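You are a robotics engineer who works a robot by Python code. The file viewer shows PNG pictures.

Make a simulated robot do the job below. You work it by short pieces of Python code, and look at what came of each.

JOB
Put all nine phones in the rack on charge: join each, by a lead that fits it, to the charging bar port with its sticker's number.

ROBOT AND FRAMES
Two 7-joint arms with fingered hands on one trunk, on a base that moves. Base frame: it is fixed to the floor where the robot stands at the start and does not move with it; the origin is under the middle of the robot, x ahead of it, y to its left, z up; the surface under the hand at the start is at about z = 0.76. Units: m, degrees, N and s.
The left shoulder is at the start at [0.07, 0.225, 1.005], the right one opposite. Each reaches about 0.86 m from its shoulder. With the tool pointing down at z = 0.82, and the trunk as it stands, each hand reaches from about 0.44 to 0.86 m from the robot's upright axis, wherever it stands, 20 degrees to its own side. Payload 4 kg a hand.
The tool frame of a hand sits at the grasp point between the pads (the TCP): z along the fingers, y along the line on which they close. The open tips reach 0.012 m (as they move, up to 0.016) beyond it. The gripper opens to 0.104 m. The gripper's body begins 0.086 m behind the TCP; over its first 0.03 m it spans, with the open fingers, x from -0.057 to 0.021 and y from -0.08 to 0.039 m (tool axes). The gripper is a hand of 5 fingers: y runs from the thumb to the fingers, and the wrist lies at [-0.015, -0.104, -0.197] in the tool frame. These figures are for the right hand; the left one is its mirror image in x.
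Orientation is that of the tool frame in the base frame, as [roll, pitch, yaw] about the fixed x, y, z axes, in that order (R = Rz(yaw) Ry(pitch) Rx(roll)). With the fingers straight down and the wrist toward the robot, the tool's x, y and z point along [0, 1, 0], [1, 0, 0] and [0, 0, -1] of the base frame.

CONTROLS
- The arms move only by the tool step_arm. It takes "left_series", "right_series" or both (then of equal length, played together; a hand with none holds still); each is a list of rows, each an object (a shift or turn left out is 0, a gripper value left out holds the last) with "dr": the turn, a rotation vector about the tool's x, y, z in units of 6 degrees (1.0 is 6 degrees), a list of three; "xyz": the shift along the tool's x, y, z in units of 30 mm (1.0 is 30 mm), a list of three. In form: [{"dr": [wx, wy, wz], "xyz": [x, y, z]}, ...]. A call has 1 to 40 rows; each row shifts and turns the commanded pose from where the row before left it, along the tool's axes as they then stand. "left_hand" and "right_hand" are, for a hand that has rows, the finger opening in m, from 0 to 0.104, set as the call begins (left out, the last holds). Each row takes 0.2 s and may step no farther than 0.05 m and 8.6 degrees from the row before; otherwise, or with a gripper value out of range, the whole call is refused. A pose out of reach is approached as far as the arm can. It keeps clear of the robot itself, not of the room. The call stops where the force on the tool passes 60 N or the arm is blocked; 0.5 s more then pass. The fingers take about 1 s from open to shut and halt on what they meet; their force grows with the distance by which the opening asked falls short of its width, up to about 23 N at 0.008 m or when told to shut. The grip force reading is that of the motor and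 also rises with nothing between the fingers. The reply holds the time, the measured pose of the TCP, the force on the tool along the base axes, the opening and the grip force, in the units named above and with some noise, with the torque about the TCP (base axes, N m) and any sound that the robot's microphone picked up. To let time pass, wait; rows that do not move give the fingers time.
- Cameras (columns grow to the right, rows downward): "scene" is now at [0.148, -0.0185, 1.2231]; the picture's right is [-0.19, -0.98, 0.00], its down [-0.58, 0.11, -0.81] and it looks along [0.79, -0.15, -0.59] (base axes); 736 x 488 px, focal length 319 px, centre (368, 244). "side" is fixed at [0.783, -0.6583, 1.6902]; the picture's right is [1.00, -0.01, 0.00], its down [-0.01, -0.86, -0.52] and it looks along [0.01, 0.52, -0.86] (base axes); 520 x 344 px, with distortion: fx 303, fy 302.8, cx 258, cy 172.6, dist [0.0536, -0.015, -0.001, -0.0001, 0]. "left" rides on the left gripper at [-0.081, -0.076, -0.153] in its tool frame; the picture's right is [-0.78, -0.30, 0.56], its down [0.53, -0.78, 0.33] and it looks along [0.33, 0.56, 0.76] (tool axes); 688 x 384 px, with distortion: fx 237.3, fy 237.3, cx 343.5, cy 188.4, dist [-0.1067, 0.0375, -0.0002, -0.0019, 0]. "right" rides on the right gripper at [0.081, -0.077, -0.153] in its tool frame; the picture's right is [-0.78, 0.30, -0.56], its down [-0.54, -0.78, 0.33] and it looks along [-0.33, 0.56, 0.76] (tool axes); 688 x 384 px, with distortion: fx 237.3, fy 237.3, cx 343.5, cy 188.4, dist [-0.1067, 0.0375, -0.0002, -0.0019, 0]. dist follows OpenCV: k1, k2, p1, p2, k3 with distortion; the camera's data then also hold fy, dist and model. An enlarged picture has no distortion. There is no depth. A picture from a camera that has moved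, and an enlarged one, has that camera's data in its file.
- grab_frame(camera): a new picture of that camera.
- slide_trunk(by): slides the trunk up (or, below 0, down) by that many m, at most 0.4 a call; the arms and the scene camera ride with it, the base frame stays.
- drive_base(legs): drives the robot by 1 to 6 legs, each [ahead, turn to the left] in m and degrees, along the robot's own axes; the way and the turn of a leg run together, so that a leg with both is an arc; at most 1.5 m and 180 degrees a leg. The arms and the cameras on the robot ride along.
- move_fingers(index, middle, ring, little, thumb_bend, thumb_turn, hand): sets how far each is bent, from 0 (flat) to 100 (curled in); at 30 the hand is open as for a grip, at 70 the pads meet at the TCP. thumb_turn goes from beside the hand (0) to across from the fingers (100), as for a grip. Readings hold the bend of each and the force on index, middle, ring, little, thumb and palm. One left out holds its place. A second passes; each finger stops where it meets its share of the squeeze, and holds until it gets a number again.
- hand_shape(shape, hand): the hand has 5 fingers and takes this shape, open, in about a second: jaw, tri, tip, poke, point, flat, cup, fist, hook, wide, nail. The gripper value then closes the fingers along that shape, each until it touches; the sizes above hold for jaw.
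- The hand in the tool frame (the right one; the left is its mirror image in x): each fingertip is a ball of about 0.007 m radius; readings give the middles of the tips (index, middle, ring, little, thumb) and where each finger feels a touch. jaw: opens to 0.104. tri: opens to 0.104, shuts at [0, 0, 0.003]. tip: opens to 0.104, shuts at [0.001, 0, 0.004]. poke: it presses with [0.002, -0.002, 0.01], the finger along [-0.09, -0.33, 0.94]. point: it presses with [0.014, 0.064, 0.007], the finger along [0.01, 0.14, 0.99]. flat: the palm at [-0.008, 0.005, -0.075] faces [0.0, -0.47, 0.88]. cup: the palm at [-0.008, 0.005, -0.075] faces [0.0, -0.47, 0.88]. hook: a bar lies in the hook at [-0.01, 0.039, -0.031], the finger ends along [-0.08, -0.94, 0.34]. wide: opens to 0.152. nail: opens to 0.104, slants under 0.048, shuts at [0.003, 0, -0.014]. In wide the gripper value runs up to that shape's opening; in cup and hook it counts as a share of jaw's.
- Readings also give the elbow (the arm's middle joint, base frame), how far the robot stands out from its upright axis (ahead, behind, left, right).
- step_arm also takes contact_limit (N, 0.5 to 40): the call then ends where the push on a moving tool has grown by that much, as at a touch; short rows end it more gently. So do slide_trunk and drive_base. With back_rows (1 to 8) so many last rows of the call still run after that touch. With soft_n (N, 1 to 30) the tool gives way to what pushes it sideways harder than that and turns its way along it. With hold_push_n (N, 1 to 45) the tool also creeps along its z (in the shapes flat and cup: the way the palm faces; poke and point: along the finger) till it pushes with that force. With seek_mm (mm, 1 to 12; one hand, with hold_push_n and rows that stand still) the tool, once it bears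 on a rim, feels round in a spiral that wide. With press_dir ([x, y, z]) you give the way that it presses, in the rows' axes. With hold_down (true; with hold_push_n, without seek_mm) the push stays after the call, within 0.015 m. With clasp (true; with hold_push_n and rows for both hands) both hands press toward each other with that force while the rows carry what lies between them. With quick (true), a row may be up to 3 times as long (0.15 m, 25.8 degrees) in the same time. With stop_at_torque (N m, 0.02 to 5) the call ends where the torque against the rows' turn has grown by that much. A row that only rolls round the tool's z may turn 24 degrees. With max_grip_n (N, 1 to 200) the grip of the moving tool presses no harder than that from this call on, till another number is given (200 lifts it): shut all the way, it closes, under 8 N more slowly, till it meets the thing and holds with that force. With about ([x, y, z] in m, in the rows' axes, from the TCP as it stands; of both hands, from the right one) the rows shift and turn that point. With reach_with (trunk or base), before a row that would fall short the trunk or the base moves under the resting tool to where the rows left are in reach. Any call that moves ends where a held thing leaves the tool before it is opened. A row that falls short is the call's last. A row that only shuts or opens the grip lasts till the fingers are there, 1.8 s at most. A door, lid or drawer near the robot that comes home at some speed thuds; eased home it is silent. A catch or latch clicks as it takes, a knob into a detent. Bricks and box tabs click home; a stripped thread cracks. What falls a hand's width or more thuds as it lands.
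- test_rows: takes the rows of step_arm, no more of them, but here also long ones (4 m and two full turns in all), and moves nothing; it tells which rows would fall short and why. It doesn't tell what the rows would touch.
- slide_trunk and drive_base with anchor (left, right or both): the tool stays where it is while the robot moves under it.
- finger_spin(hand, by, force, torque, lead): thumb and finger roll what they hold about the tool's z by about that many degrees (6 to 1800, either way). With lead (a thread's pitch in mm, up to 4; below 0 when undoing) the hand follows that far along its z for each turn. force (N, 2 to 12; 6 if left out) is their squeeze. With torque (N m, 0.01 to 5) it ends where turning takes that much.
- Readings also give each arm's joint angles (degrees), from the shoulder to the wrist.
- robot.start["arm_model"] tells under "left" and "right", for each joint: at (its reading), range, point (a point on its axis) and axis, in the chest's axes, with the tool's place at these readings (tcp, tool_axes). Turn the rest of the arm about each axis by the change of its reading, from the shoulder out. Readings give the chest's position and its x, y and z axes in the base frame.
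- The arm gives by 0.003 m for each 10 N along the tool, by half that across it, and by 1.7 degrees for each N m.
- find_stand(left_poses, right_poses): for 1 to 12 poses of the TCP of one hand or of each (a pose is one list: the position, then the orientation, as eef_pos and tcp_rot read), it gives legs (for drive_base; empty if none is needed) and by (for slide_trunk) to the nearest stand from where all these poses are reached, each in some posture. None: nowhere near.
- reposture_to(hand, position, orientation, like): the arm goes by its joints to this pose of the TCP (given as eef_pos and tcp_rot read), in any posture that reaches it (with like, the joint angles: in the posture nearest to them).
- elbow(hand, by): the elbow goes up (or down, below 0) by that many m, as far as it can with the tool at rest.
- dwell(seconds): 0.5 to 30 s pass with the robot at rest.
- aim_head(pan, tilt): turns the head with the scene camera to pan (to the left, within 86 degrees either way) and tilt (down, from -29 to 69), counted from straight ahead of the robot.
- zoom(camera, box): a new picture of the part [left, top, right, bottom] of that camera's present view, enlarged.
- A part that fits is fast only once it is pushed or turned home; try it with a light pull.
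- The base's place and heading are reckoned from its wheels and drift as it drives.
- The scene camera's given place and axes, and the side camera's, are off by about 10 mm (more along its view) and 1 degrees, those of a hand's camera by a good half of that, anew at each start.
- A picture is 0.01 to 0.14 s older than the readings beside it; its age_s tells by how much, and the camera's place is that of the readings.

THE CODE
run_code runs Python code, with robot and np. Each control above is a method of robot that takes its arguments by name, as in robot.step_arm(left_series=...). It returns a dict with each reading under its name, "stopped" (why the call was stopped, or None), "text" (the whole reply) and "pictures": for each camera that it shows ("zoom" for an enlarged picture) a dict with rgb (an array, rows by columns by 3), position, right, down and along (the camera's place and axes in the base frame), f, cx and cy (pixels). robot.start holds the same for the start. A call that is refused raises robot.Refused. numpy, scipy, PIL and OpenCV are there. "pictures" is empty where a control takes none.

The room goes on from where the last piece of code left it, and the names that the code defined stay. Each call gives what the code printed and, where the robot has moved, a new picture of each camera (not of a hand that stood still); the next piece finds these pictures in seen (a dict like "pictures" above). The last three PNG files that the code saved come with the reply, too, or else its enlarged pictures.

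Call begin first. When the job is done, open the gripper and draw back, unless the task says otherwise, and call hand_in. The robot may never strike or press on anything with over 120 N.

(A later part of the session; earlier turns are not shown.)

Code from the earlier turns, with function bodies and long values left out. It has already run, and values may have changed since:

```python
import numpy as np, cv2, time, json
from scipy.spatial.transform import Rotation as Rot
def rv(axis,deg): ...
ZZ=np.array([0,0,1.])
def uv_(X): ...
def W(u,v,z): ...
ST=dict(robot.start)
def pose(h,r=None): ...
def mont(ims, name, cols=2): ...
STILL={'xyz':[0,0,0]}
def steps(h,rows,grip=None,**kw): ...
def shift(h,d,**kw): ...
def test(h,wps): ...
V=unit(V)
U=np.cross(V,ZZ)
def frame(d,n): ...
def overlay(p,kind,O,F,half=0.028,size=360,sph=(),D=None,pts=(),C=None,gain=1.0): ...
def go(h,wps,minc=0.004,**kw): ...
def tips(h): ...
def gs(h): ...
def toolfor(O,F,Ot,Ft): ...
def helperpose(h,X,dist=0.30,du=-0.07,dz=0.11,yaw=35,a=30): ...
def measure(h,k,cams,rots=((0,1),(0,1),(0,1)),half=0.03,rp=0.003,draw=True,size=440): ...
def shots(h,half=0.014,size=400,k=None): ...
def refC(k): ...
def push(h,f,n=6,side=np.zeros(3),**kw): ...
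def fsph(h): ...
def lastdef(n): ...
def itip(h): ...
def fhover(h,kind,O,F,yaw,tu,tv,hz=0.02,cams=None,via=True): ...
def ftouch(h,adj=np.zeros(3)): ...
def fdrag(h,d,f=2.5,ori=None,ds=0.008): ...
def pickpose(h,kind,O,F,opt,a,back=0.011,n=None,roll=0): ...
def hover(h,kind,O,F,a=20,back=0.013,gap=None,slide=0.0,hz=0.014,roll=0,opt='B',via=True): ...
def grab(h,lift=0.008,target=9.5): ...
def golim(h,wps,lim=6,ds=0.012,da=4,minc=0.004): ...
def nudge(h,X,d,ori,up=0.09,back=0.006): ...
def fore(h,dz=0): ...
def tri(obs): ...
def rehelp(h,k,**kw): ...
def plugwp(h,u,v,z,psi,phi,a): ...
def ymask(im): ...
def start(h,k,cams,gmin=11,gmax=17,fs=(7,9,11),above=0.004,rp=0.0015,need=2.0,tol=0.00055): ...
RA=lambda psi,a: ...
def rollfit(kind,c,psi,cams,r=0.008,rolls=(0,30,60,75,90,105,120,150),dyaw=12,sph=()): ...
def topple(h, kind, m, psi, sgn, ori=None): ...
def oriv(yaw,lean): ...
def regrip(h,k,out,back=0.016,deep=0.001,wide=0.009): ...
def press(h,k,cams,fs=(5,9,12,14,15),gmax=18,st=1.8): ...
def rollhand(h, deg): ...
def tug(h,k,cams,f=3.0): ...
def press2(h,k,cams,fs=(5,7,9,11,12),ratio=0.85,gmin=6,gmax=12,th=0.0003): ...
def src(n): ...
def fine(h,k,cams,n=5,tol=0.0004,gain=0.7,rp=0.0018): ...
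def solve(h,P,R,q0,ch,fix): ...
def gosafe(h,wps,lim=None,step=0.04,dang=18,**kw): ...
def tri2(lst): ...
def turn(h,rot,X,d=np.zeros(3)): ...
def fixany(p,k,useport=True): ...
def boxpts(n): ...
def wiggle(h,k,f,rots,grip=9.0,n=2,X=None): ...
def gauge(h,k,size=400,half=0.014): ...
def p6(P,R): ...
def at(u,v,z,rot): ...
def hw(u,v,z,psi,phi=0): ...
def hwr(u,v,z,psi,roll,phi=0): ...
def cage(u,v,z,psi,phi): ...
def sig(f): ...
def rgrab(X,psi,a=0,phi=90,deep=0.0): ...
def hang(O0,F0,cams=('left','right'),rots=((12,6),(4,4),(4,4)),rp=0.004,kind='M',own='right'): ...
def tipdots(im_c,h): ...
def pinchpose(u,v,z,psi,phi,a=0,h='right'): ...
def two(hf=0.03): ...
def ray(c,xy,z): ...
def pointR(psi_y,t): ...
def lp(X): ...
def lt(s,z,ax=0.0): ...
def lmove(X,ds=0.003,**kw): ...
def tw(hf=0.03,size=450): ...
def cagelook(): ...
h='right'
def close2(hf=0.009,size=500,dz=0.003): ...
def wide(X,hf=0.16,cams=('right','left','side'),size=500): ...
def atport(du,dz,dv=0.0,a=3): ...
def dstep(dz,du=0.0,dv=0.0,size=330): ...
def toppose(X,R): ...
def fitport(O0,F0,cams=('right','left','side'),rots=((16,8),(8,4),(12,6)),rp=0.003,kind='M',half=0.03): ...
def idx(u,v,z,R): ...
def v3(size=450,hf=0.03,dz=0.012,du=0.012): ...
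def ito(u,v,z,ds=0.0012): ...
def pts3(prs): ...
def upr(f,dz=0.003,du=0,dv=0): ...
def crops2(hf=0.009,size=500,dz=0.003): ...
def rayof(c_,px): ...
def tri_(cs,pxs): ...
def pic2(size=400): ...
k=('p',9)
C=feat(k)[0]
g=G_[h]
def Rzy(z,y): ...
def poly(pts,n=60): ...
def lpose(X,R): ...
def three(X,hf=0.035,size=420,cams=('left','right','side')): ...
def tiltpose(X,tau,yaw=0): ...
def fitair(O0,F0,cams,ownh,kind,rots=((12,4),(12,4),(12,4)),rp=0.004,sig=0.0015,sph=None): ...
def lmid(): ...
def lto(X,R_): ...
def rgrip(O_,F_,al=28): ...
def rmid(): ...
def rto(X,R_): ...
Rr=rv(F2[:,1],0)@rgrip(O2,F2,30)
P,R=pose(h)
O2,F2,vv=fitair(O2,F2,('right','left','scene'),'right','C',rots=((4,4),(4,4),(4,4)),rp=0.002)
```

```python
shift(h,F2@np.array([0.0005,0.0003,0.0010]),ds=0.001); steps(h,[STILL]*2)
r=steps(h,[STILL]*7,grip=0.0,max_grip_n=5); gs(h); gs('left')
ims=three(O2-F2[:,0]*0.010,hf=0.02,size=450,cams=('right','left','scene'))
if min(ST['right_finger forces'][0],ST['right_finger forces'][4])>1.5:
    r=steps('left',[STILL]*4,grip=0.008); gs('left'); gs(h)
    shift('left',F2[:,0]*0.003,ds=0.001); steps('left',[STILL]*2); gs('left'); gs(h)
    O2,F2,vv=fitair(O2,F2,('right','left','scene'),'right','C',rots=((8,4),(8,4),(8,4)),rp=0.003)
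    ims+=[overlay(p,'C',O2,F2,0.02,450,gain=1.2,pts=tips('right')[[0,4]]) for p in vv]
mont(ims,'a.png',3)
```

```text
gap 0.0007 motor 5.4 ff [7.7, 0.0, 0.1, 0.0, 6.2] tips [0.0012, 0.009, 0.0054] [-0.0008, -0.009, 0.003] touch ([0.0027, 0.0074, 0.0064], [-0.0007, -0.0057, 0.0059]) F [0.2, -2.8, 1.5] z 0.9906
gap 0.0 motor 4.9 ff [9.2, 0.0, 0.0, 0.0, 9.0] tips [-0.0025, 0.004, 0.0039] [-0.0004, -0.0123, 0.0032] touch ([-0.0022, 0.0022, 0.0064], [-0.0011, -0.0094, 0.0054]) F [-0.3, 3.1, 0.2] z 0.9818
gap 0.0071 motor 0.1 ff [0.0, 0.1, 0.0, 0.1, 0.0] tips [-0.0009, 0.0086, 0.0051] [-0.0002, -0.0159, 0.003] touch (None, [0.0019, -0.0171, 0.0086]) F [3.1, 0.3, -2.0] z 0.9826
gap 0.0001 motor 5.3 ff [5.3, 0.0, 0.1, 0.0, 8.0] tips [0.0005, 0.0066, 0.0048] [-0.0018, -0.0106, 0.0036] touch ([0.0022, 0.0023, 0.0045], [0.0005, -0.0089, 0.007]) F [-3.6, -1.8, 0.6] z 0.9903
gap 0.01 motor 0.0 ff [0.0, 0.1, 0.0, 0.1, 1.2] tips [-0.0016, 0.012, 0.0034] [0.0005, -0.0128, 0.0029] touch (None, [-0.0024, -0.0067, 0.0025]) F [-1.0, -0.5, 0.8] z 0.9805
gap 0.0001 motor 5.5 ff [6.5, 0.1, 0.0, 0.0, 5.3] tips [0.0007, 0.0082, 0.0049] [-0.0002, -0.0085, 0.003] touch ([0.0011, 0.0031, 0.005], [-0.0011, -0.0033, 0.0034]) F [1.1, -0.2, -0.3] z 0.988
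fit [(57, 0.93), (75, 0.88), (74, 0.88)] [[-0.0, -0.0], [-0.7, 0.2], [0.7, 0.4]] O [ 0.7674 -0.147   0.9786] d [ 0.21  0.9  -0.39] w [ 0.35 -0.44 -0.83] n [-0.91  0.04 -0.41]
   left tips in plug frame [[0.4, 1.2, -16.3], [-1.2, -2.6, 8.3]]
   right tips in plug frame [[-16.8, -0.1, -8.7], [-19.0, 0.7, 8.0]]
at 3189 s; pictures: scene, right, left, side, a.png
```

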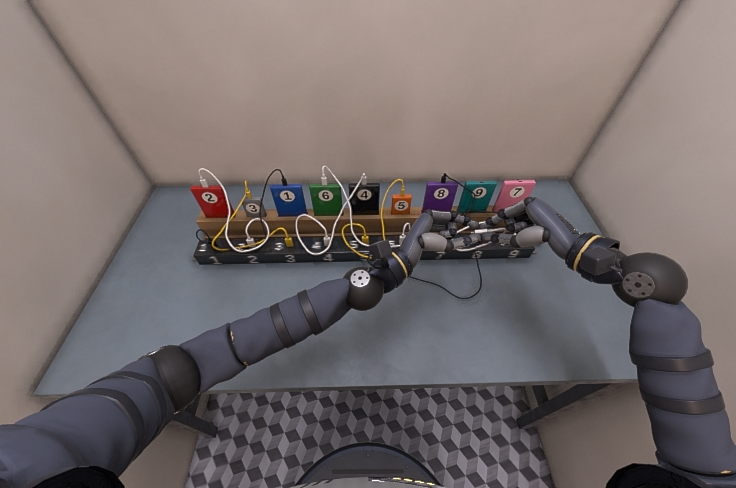

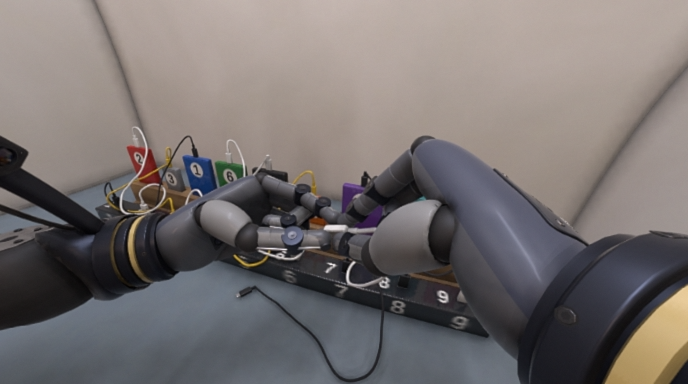

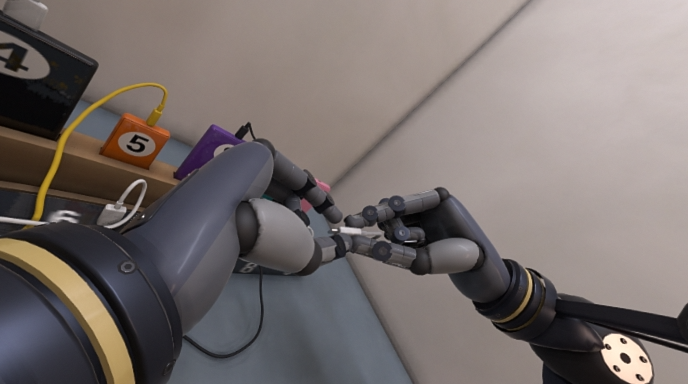

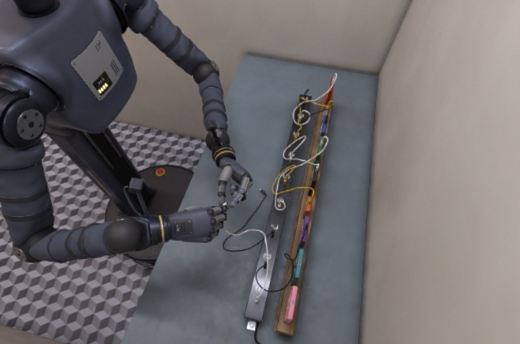

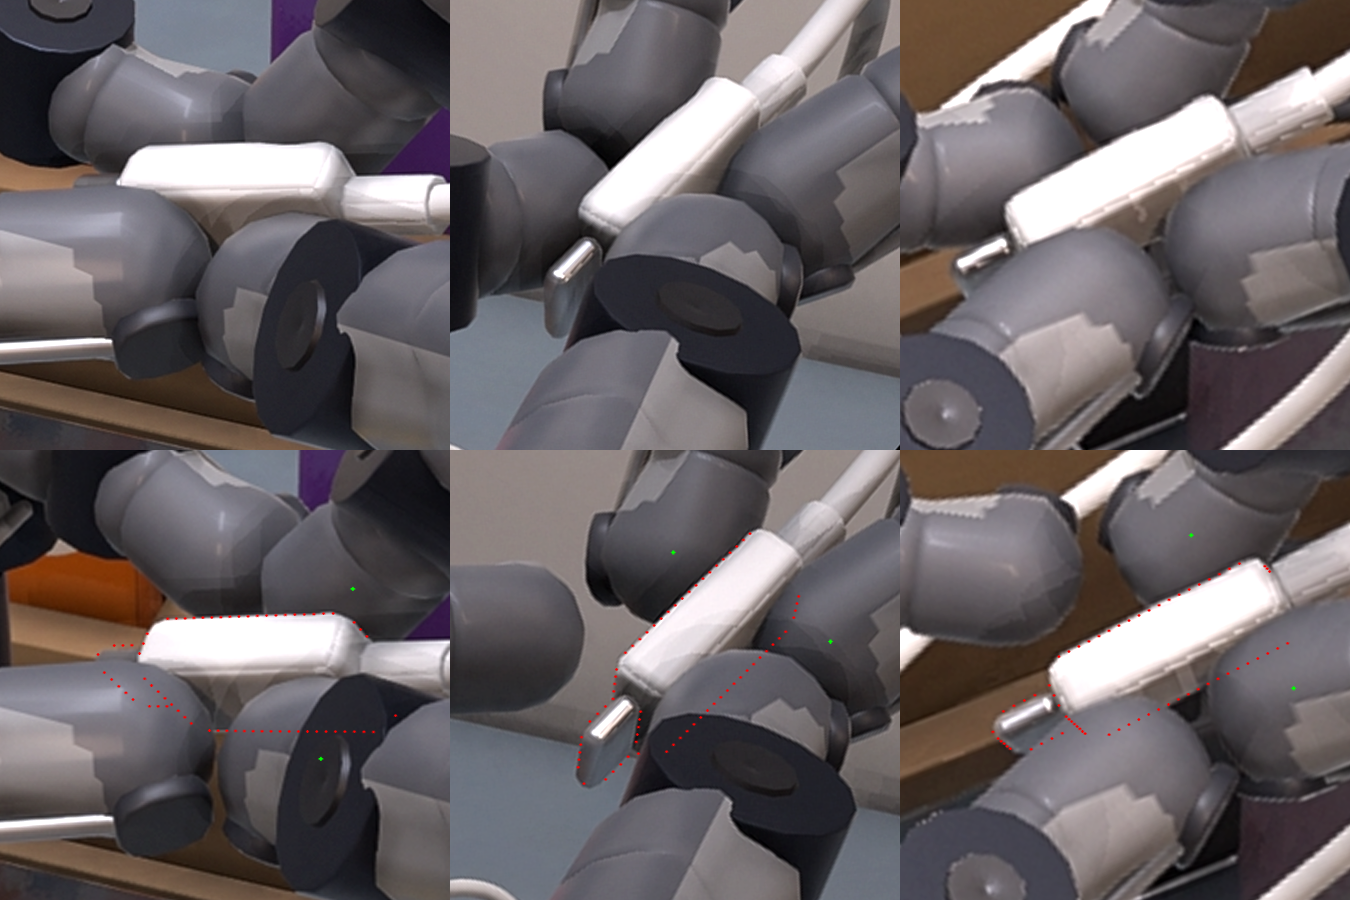

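```python
steps('left',[STILL]*4,grip=0.022); shift('left',V*0.03,ds=0.006); shift('left',V*0.04,ds=0.015)
r=steps(h,[STILL]*3,grip=0.0,max_grip_n=6.5); gs(h)
O2,F2,vv=fitair(O2,F2,('right','left','scene','side'),'right','C',rots=((8,4),(12,4),(12,4)),rp=0.003,sph=fsph(h))
P,R=pose(h); g['Ot']=R.T@(O2-P); g['Ft']=R.T@F2; g['off']=np.zeros(3); print(np.round(g['Ft'],2))
mont([overlay(p,'C',O2,F2,0.02,450,gain=1.2,pts=tips('right')[[0,4]]) for p in vv],'a.png',4)
```

```text
gap 0.0001 motor 6.7 ff [7.7, 0.0, 0.1, 0.0, 7.9] tips [0.0007, 0.0082, 0.0049] [0.0002, -0.0081, 0.0031] touch ([0.0018, 0.0036, 0.0037], [-0.0006, -0.003, 0.0039]) F [0.7, 0.5, 0.2] z 0.988
fit [(101, 0.97), (114, 0.93), (108, 1.0), (87, 0.86)] [[0.0, -0.0], [-0.5, 1.5], [0.5, 0.5], [0.3, -0.1]] O [ 0.7652 -0.1462  0.9796] d [ 0.09  0.92 -0.37] w [ 0.29 -0.38 -0.88] n [-0.95 -0.03 -0.31]
   left tips in plug frame [[63.9, -24.2, -25.9], [64.7, -29.5, 9.8]]
   right tips in plug frame [[-17.8, 0.0, -8.2], [-18.1, 1.6, 8.1]]
[[ 0.45 -0.89  0.07]
 [-0.09 -0.12 -0.99]
 [ 0.89  0.44 -0.14]]
at 3194 s; pictures: scene, left, side, a.png
```

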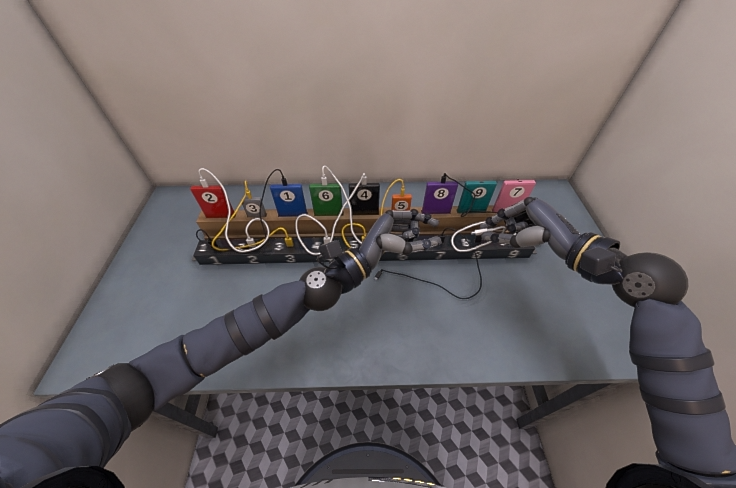

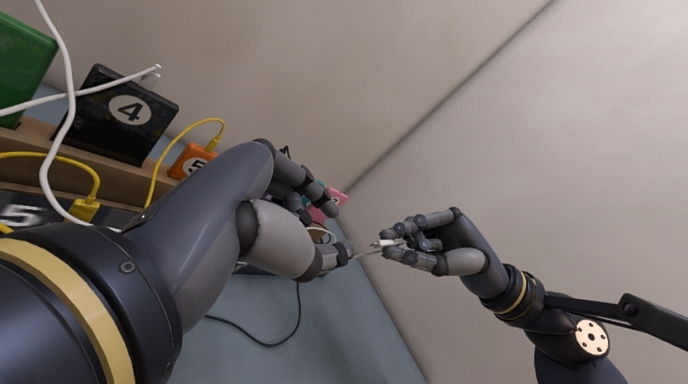

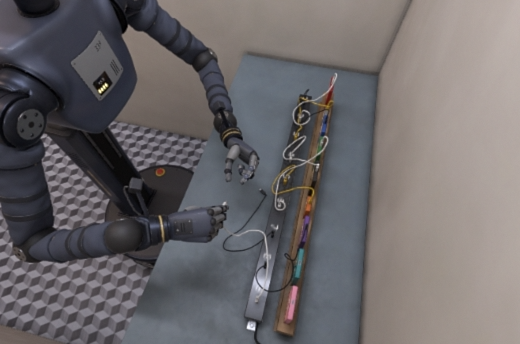

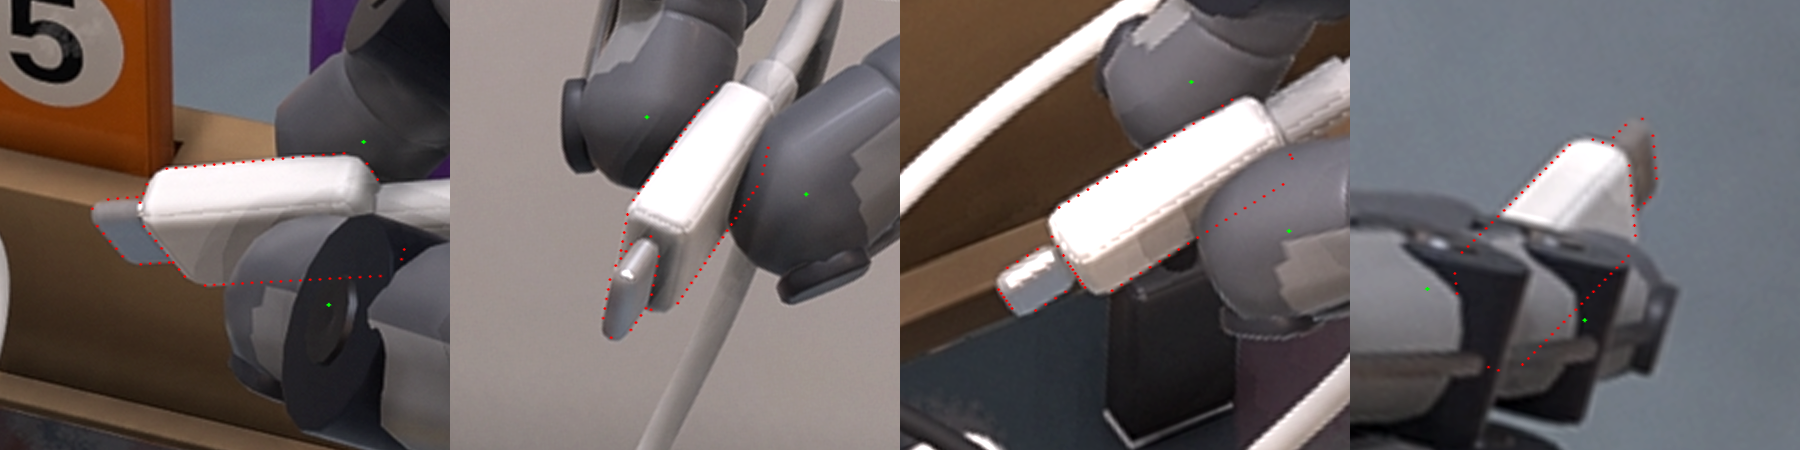

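```python
Ph,Rh=helperpose('left',C,du=-0.04,dz=0.135,dist=0.36,yaw=32)
gosafe('left',[(W(0.80,0.0,1.06),Rzy(W(0.22,-0.94,-0.26),ZZ)),(W(0.90,0.02,1.10),Rh),(Ph+W(-0.03,0,0.02),Rh),(Ph,Rh)])
def upose(u,v,z,tau=0,yaw=0):
    Fn=rv(ZZ,yaw)@rv(U,tau)@frame(-ZZ,-U); return toolfor(W(u,v,z),Fn,g['Ot'],g['Ft'])
w_=[upose(0.79,-0.16,0.985,35),upose(0.83,-0.17,0.99,0)]
print(test(h,w_+[upose(0.9765,-0.2,0.97),upose(0.9765,-0.228,0.916)])[:200])
gosafe(h,w_,ds=0.012); gs(h)
mont(wide(W(0.87,-0.22,0.93),0.13,cams=('right','left','scene','side'),size=450),'a.png',4)
```

```text
wp [0.8005 0.0004 1.0617] elbow [0.5002 0.3446 0.9186] [ 24.  13. -24.  95. 123. -46. -81.] (0.1178, 'forearm0.0', 'table')
wp [0.9001 0.0198 1.0997] elbow [0.6274 0.3924 1.0629] [ 60.  23. -44.  92.  85. -58. -95.] (0.2111, 'thenar', 'ph4')
wp [ 1.0123 -0.0234  1.0665] elbow [0.6648 0.2931 1.0986] [  68.    6.  -42.   52.   90.  -59. -120.] (0.145, 'cam', 'ph6')
wp [ 1.0429 -0.0267  1.0449] elbow [0.6697 0.2556 1.1212] [  73.   -1.  -40.   34.   93.  -60. -133.] (0.1156, 'cam', 'ph6')
every row is in reach
right fingertips at the last pose, as now bent (base frame): [[0.899, -0.461, 0.935], [0.886, -0.438, 0.995], [0.882, -0.45, 1.008], [0.878, -0.458, 1.017], [0.882, -0.458, 0.935
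wp [ 0.7882 -0.1724  1.0032] elbow [ 0.4775 -0.3721  0.9788] [ 26.  37. -13. 128.  37. -91.  34.] (0.1463, 'forearm0.0', 'wallR')
wp [ 0.8294 -0.1703  1.0119] elbow [ 0.5642 -0.3325  1.0229] [  48.   31.  -42.  118.   12. -108.   24.] (0.1596, 'pip_i', 'ph8')
gap 0.0001 motor 6.2 ff [7.9, 0.0, 0.1, 0.0, 7.9] tips [0.0009, 0.0081, 0.0038] [-0.0005, -0.0078, 0.0021] touch ([0.0004, 0.0026, 0.0042], [-0.0014, -0.0029, 0.0039]) F [0.7, -0.1, -0.2] z 1.0119
at 3216 s; pictures: scene, right, left, side, a.png
```

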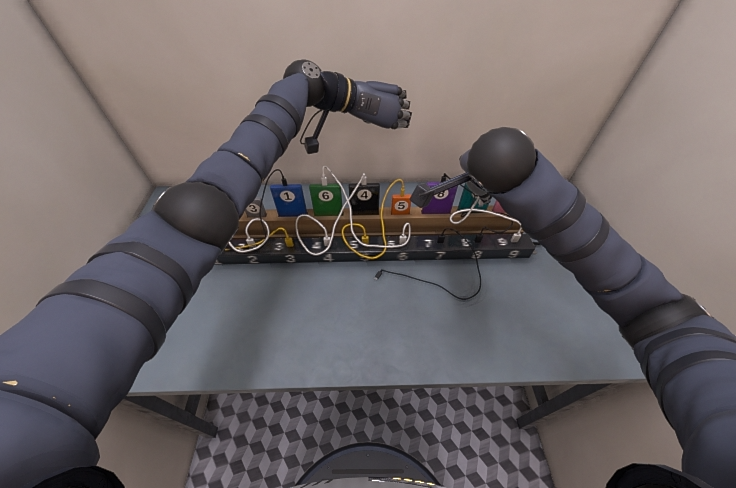

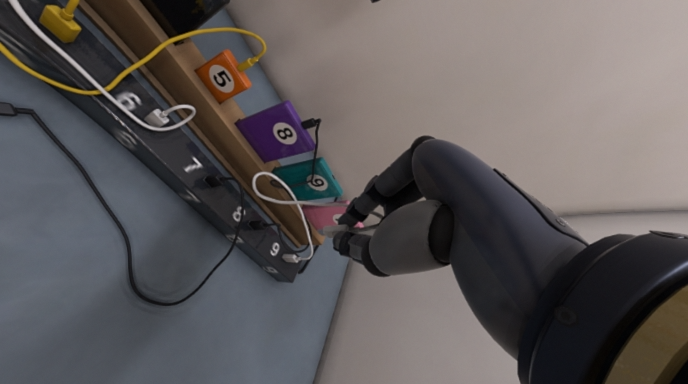

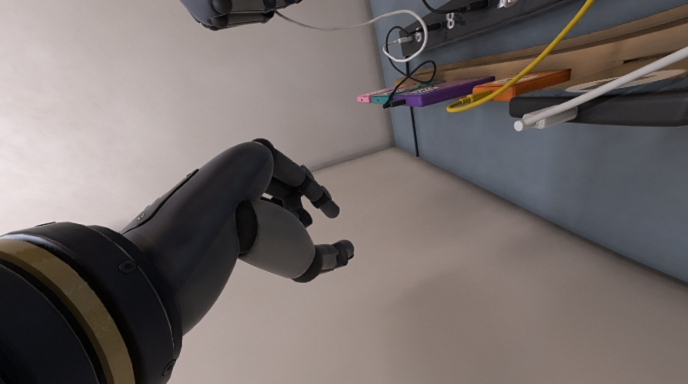

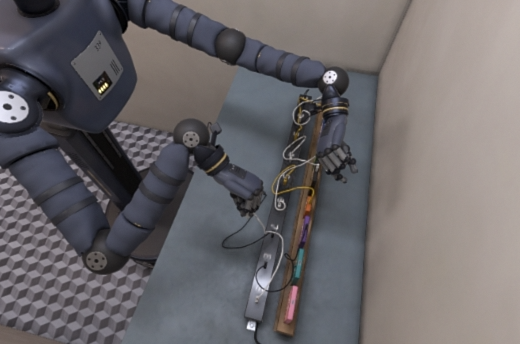

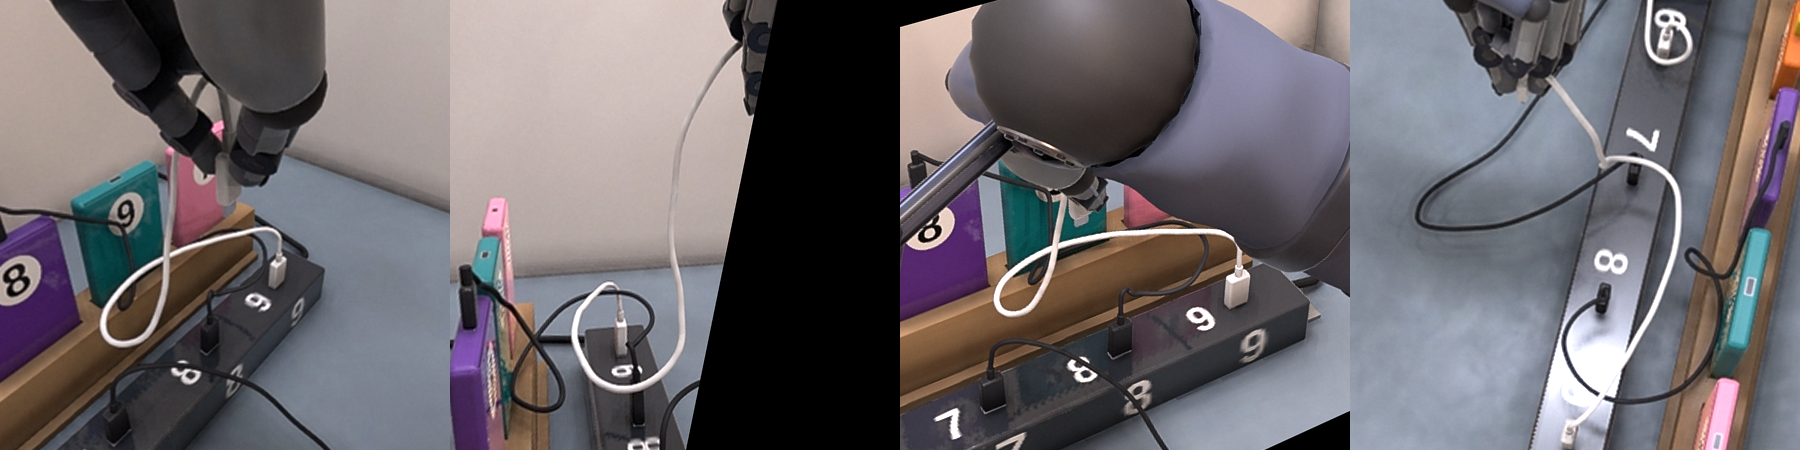

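```python
w_=[upose(0.89,-0.15,1.0),upose(0.965,-0.175,0.995)]
gosafe(h,w_,ds=0.012); gs(h)
mont(wide(W(0.94,-0.21,0.94),0.11,cams=('right','left','scene','side'),size=450),'a.png',4)
```

```text
wp [ 0.8893 -0.1492  1.0224] elbow [ 0.5957 -0.3032  1.0381] [  54.   25.  -44.  104.   12. -102.   21.] (0.1369, 'pip_i', 'ph8')
wp [ 0.9654 -0.1757  1.0158] elbow [ 0.6159 -0.2891  1.0561] [ 59.  22. -43.  86.  12. -90.  16.] (0.1222, 'pip_i', 'ph8')
gap 0.0001 motor 7.0 ff [7.9, 0.0, 0.0, 0.1, 7.9] tips [0.0009, 0.0081, 0.0038] [-0.0005, -0.0078, 0.0021] touch ([0.0008, 0.0031, 0.0037], [-0.0008, -0.0029, 0.0037]) F [-0.2, -0.4, -0.1] z 1.0158
at 3221 s; pictures: scene, right, side, a.png
```

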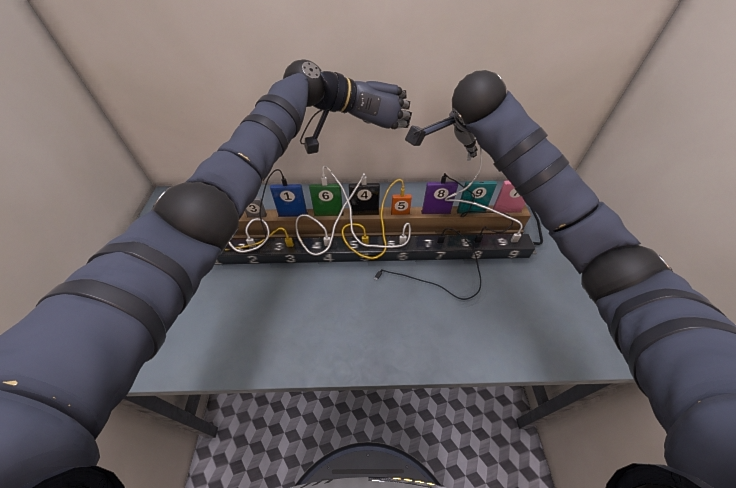

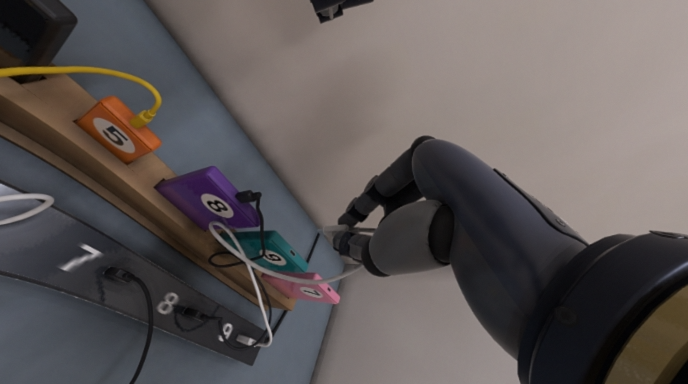

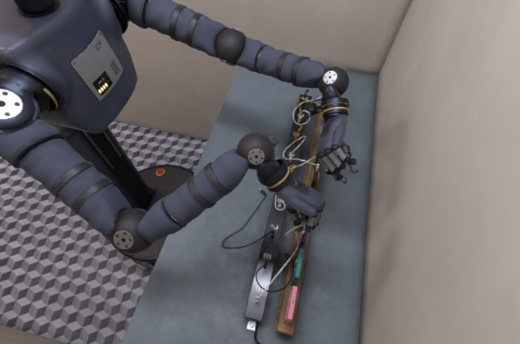

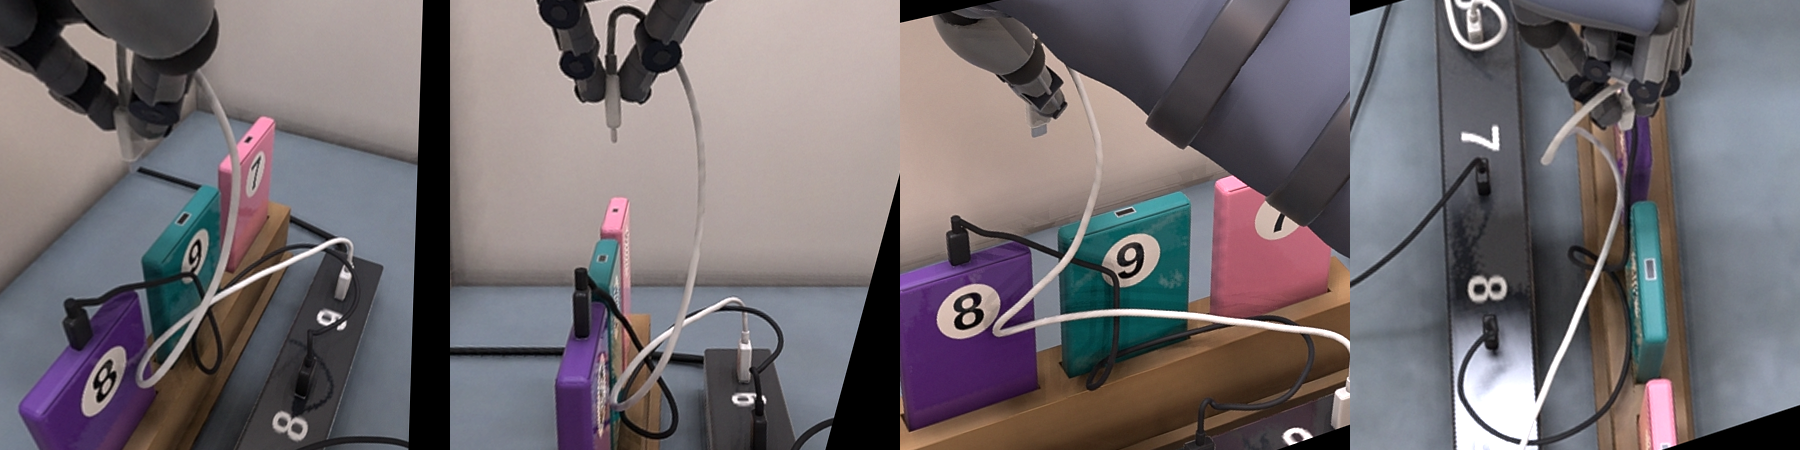

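```python
c=uv_(C)
gosafe(h,[upose(0.972,-0.222,0.97),upose(c[0],c[1],c[2]+0.0065+0.012)],ds=0.008); steps(h,[STILL]*2); gs(h)
cams=['right','left']
e,w=measure(h,k,cams,rots=((8,4),(8,4),(8,4)),rp=0.004)
mont(shots(h,half=0.018,size=450,k=k),'a.png',4)
```

```text
wp [ 0.9711 -0.2201  0.9925] elbow [ 0.5982 -0.3163  1.0514] [ 56.  27. -42.  85.  15. -84.  15.] (0.0987, 'pip_i', 'ph9')
wp [ 0.9766 -0.2293  0.9555] elbow [ 0.5881 -0.3153  1.0372] [ 53.  28. -42.  82.  13. -78.  15.] (0.064, 'pip_i', 'ph9')
gap 0.0001 motor 6.4 ff [7.4, 0.0, 0.0, 0.0, 7.5] tips [0.0009, 0.0081, 0.0038] [-0.0008, -0.0094, 0.0045] touch ([0.001, 0.0026, 0.0043], [-0.0014, -0.0029, 0.0043]) F [1.0, 0.0, 1.0] z 0.9557
tip-port mm [-0.98 -1.86  9.31] rot uvz [0.2 0.1 8.9] [(106, 0.95), (122, 0.88)] [(0.86, [-0.7, -0.3, -0.2]), (0.86, [-1.3, -0.1, 0.0])] S [[-0.0, 0.0], [-0.0, 0.0]] pinch [-20.    0.8  -0.7]
at 3226 s; pictures: scene, right, side, a.png
```

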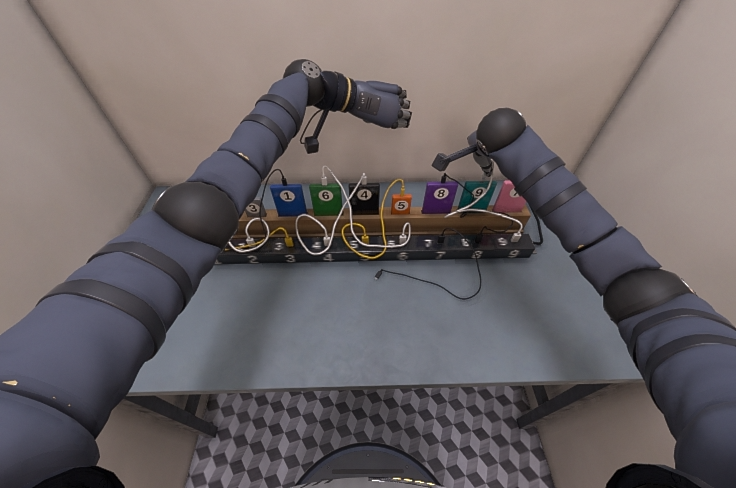

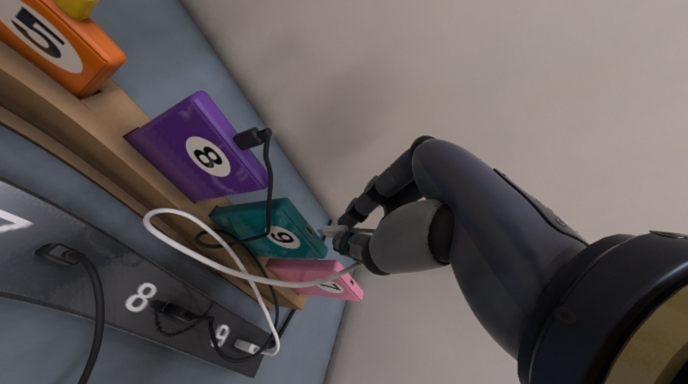

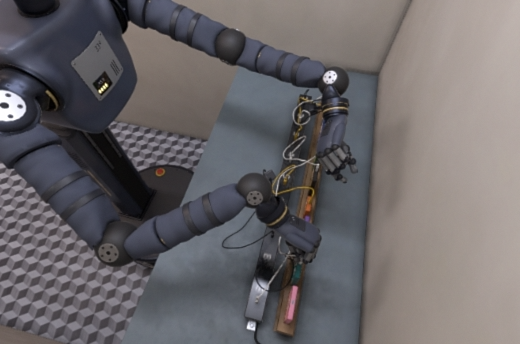

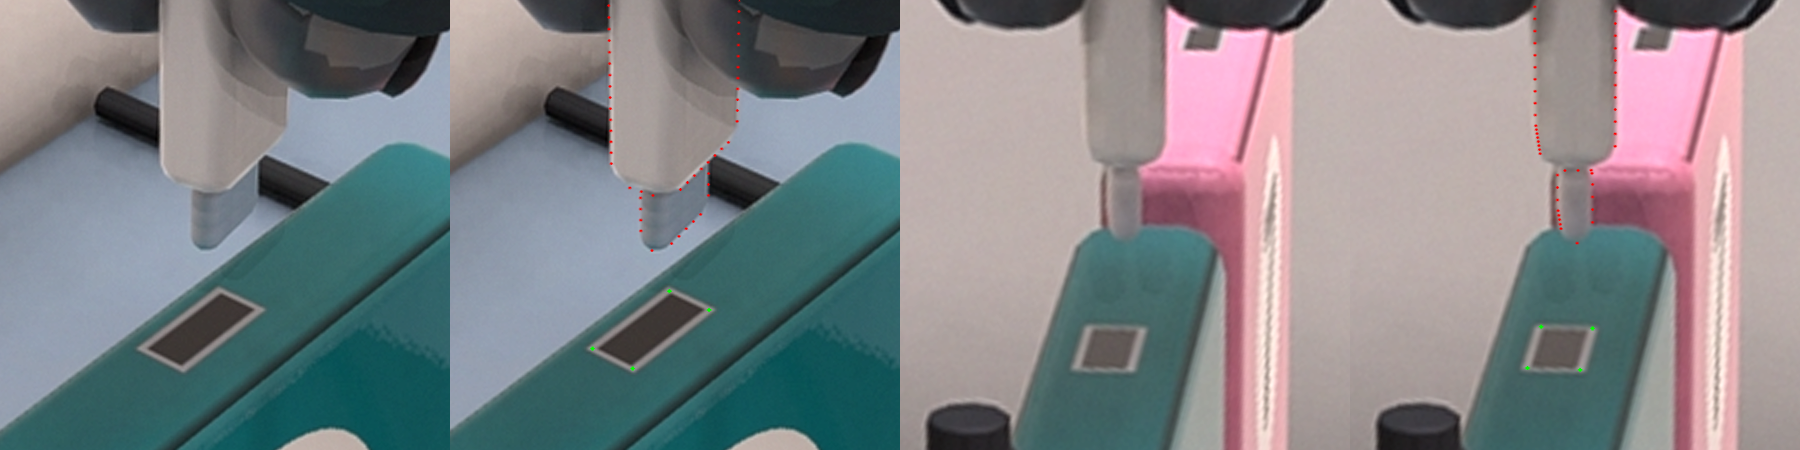

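```python
tipw=g['O']+g['F'][:,0]*0.0065
turn(h,(0,0,-7.5),tipw,-e+ZZ*0.003); steps(h,[STILL]*2)
e,w=measure(h,k,cams,rots=((4,4),(4,4),(8,4)),rp=0.003); g['z0']=pose(h)[0][2]-e[2]
mont(shots(h,half=0.012,size=450,k=k)[1::2]+close2(hf=0.01,size=450),'a.png',4)
```

```text
tip-port mm [-0.03  0.5   2.87] rot uvz [ 0.8 -0.4  0. ] [(101, 0.96), (108, 0.94)] [(0.74, [0.6, 0.2, 0.2]), (0.8, [-1.4, -0.1, 0.0])] S [[-0.0, 0.0], [-0.0, 0.0]] pinch [-19.4  -1.4  -2.1]
at 3228 s; pictures: scene, right, side, a.png
```

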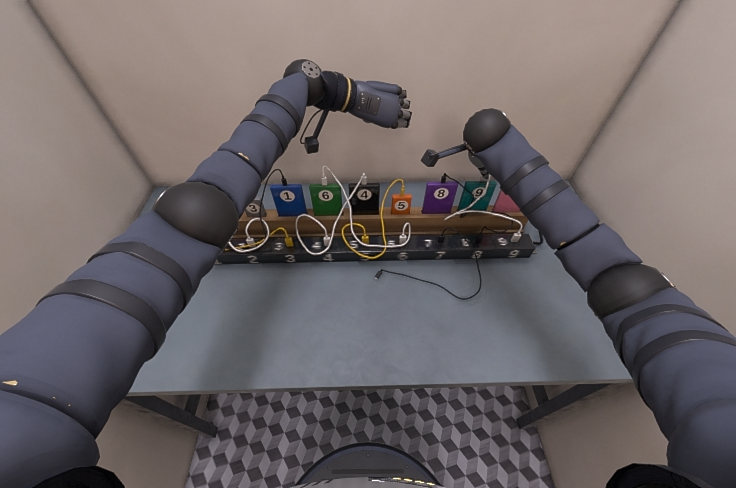

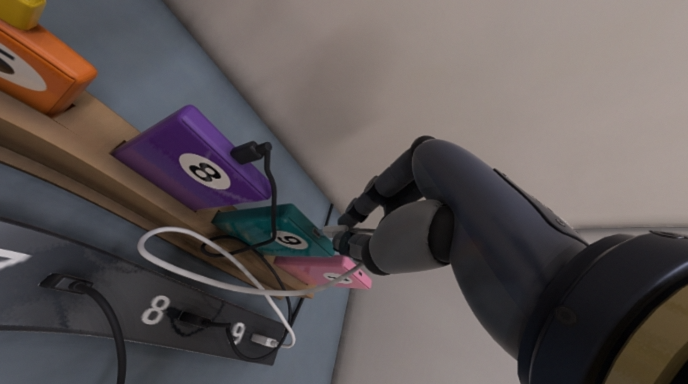

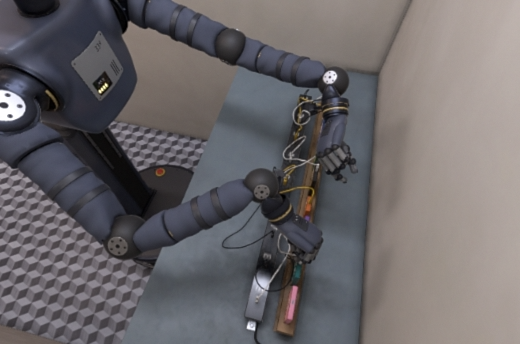

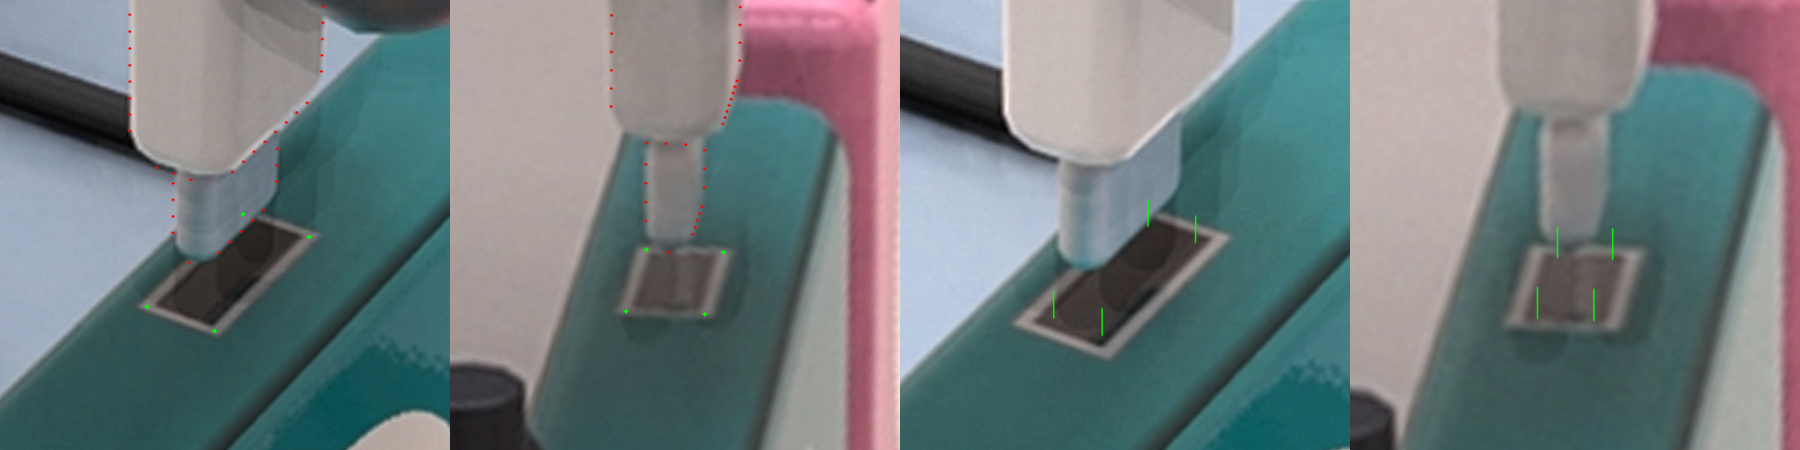

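```python
ims,r=dstep(0.0018,dv=-0.0004); a=close2(hf=0.01,size=400)
e,w=measure(h,k,cams,rots=((0,4),(0,4),(4,4)),rp=0.002)
if np.hypot(e[0],e[1])<0.0011:
    d_=uv_(-e*0.6); ims,r=dstep(e[2]+0.001,du=d_[0],dv=d_[1]); a+=close2(hf=0.01,size=400)
mont(a,'a.png',4)
```

```text
depth -2.6 F [-0.   0.1  0. ] gap 0.0001 None
tip-port mm [-0.35 -0.2   1.2 ] rot uvz [ 0.1 -0.6  0. ] [(104, 0.96), (108, 0.93)] [(0.62, [0.4, -0.2, 0.5]), (0.7, [-1.3, -0.2, 0.1])] S [[-0.0, 0.0], [-0.0, 0.0]] pinch [-21.1  -0.6  -1.3]
depth -1.2 F [-0.  -0.2  1.4] gap 0.0001 None
at 3232 s; pictures: scene, side, a.png
```

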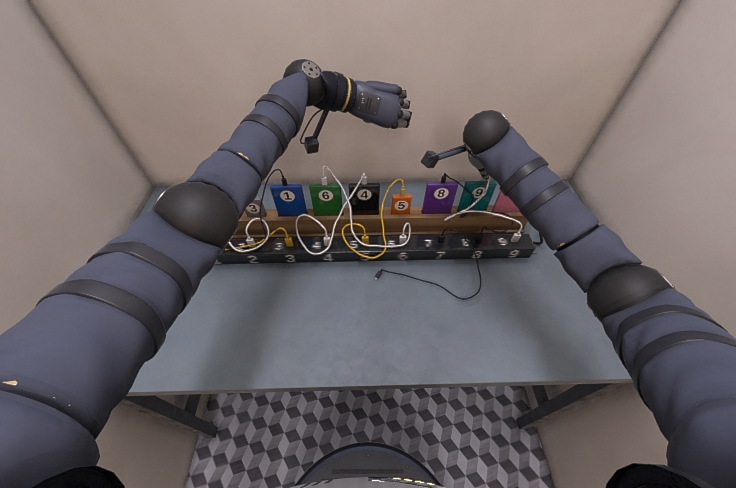

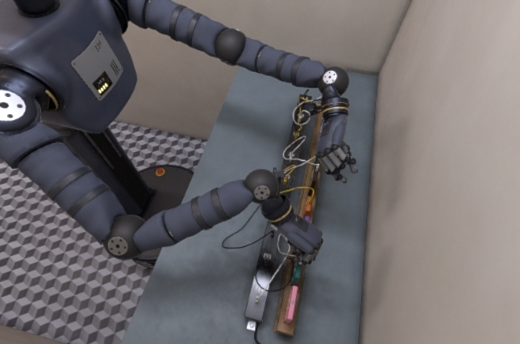

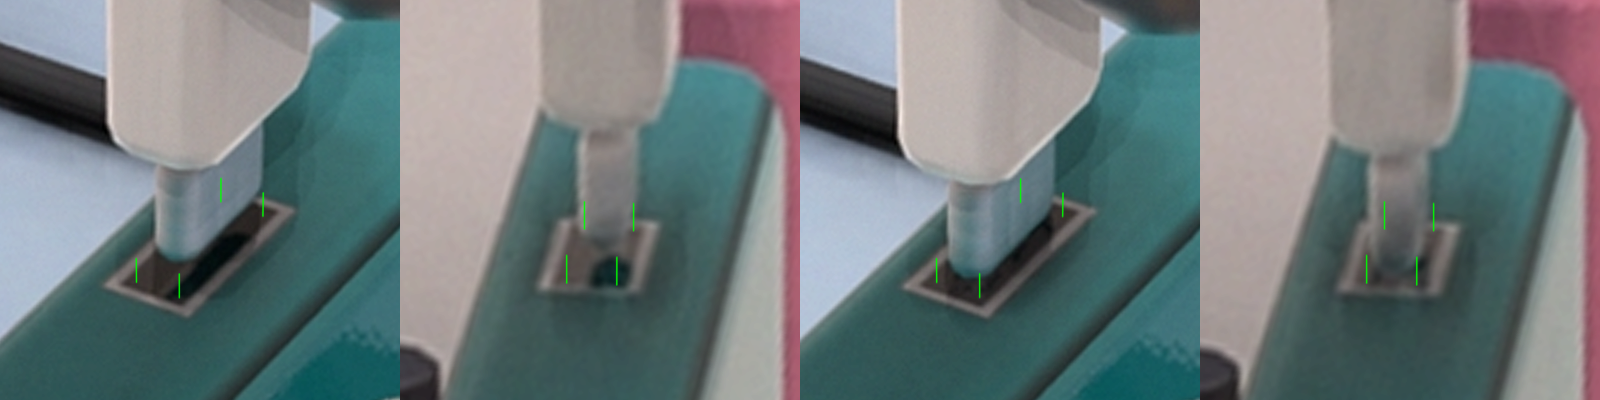

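```python
P,R=pose(h); g['z0']=P[2]
out=[]
for i in range(3):
    ims,r=dstep(0.0012,size=400); out+=close2(hf=0.012,size=400,dz=0.006)
    if r['right_mean force'][2]>4.5: break
mont(out,'a.png',6)
```

```text
depth 1.4 F [-0.1 -0.1  1.9] gap 0.0001 None
depth 1.2 F [ 0.2 -0.1  3.5] gap 0.0001 None
depth 1.5 F [-0.1 -0.1  3.5] gap 0.0001 None
at 3236 s; pictures: scene, side
```

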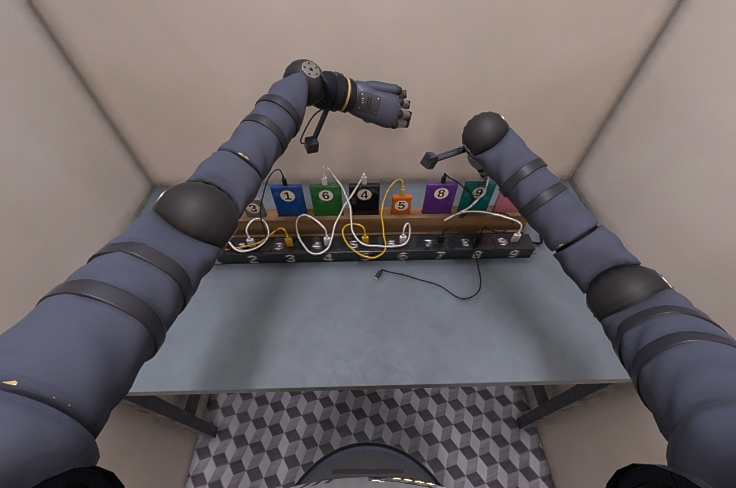

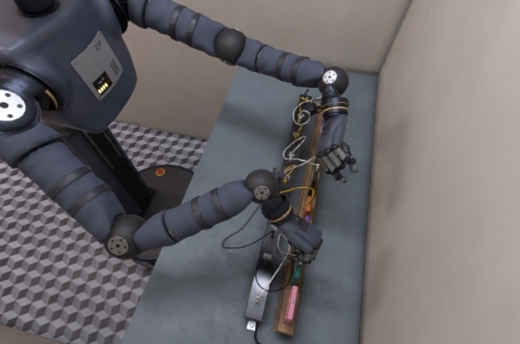

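```python
mont(out+pic2(),'a.png',4)
```

```text
at 3236 s; pictures: a.png
```

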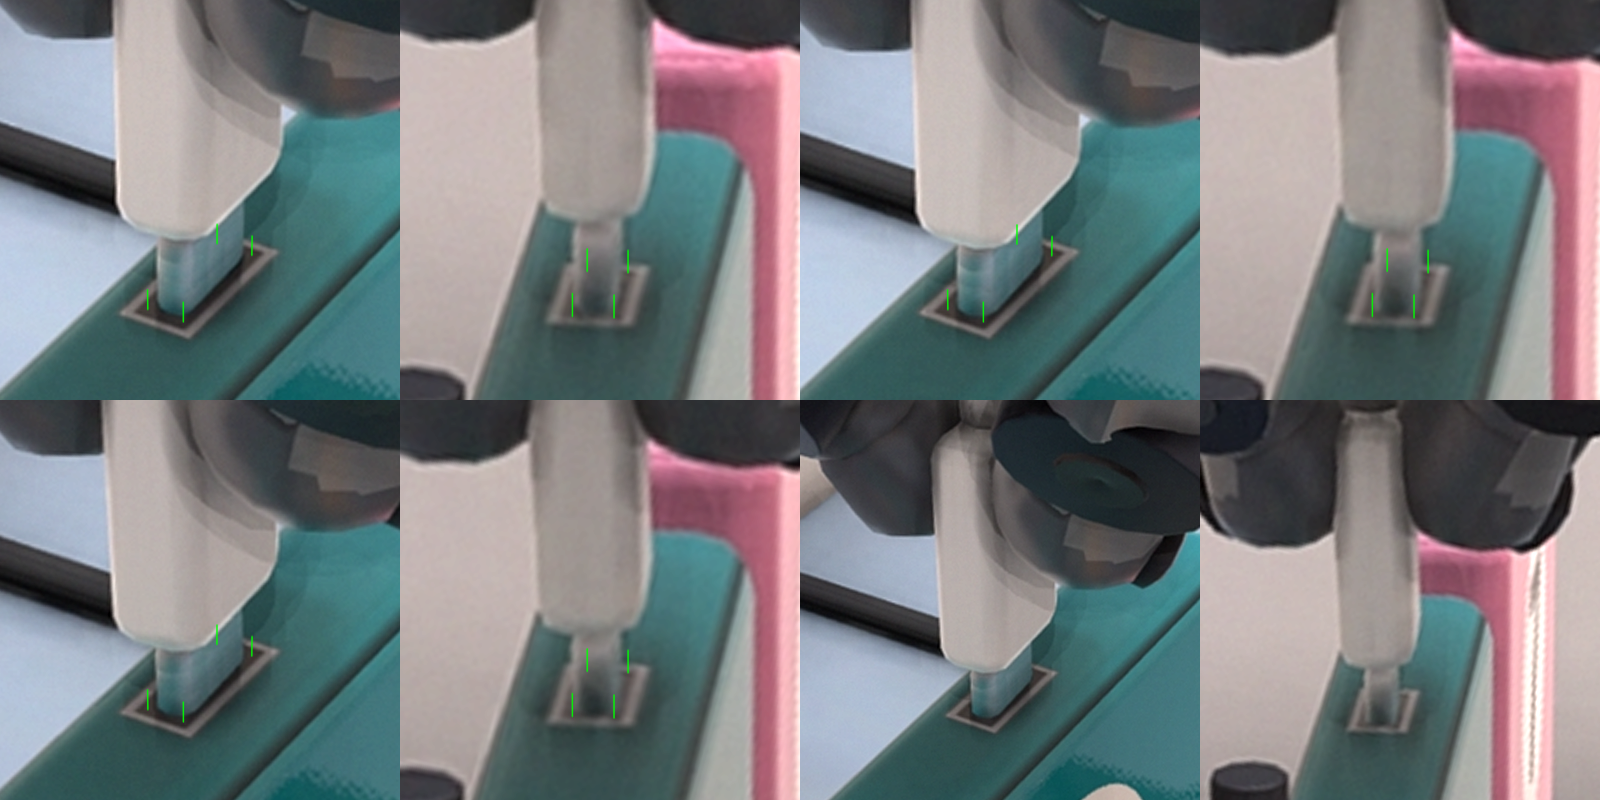

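```python
out=[]
for f,gr in ((5.5,9),(7,10),(9,12)):
    r=push(h,f,n=7,side=-U*0.0003 if f==5.5 else np.zeros(3),grip=0.0,max_grip_n=gr); out+=pic2()
    print(np.round(np.array(ST['right_fingertips'])[[0,4]]*1000,1).tolist())
    Fm=uv_(r['right_mean force'])
    if r.get('heard')=='snap' or abs(Fm[0])>1.3 or abs(Fm[1])>1.6: break
mont(out,'a.png',4)
```

```text
push 5.5 hand depth 2.9 F [0.6 0.3 4.8] gap 0.0001 grip 8.8 heard None
[[0.9, 8.1, 3.8], [-1.6, -8.3, 3.4]]
push 7 hand depth 3.0 F [0.8 0.7 6.4] gap 0.0001 grip 9.9 heard None
[[1.9, 7.4, 4.7], [-1.5, -7.3, 4.0]]
push 9 hand depth 8.6 F [2.  2.7 5.6] gap 0.0001 grip 12.1 heard None
[[1.7, 4.7, 4.3], [-11.7, -4.6, 0.3]]
at 3241 s; pictures: scene, right, side, a.png
```

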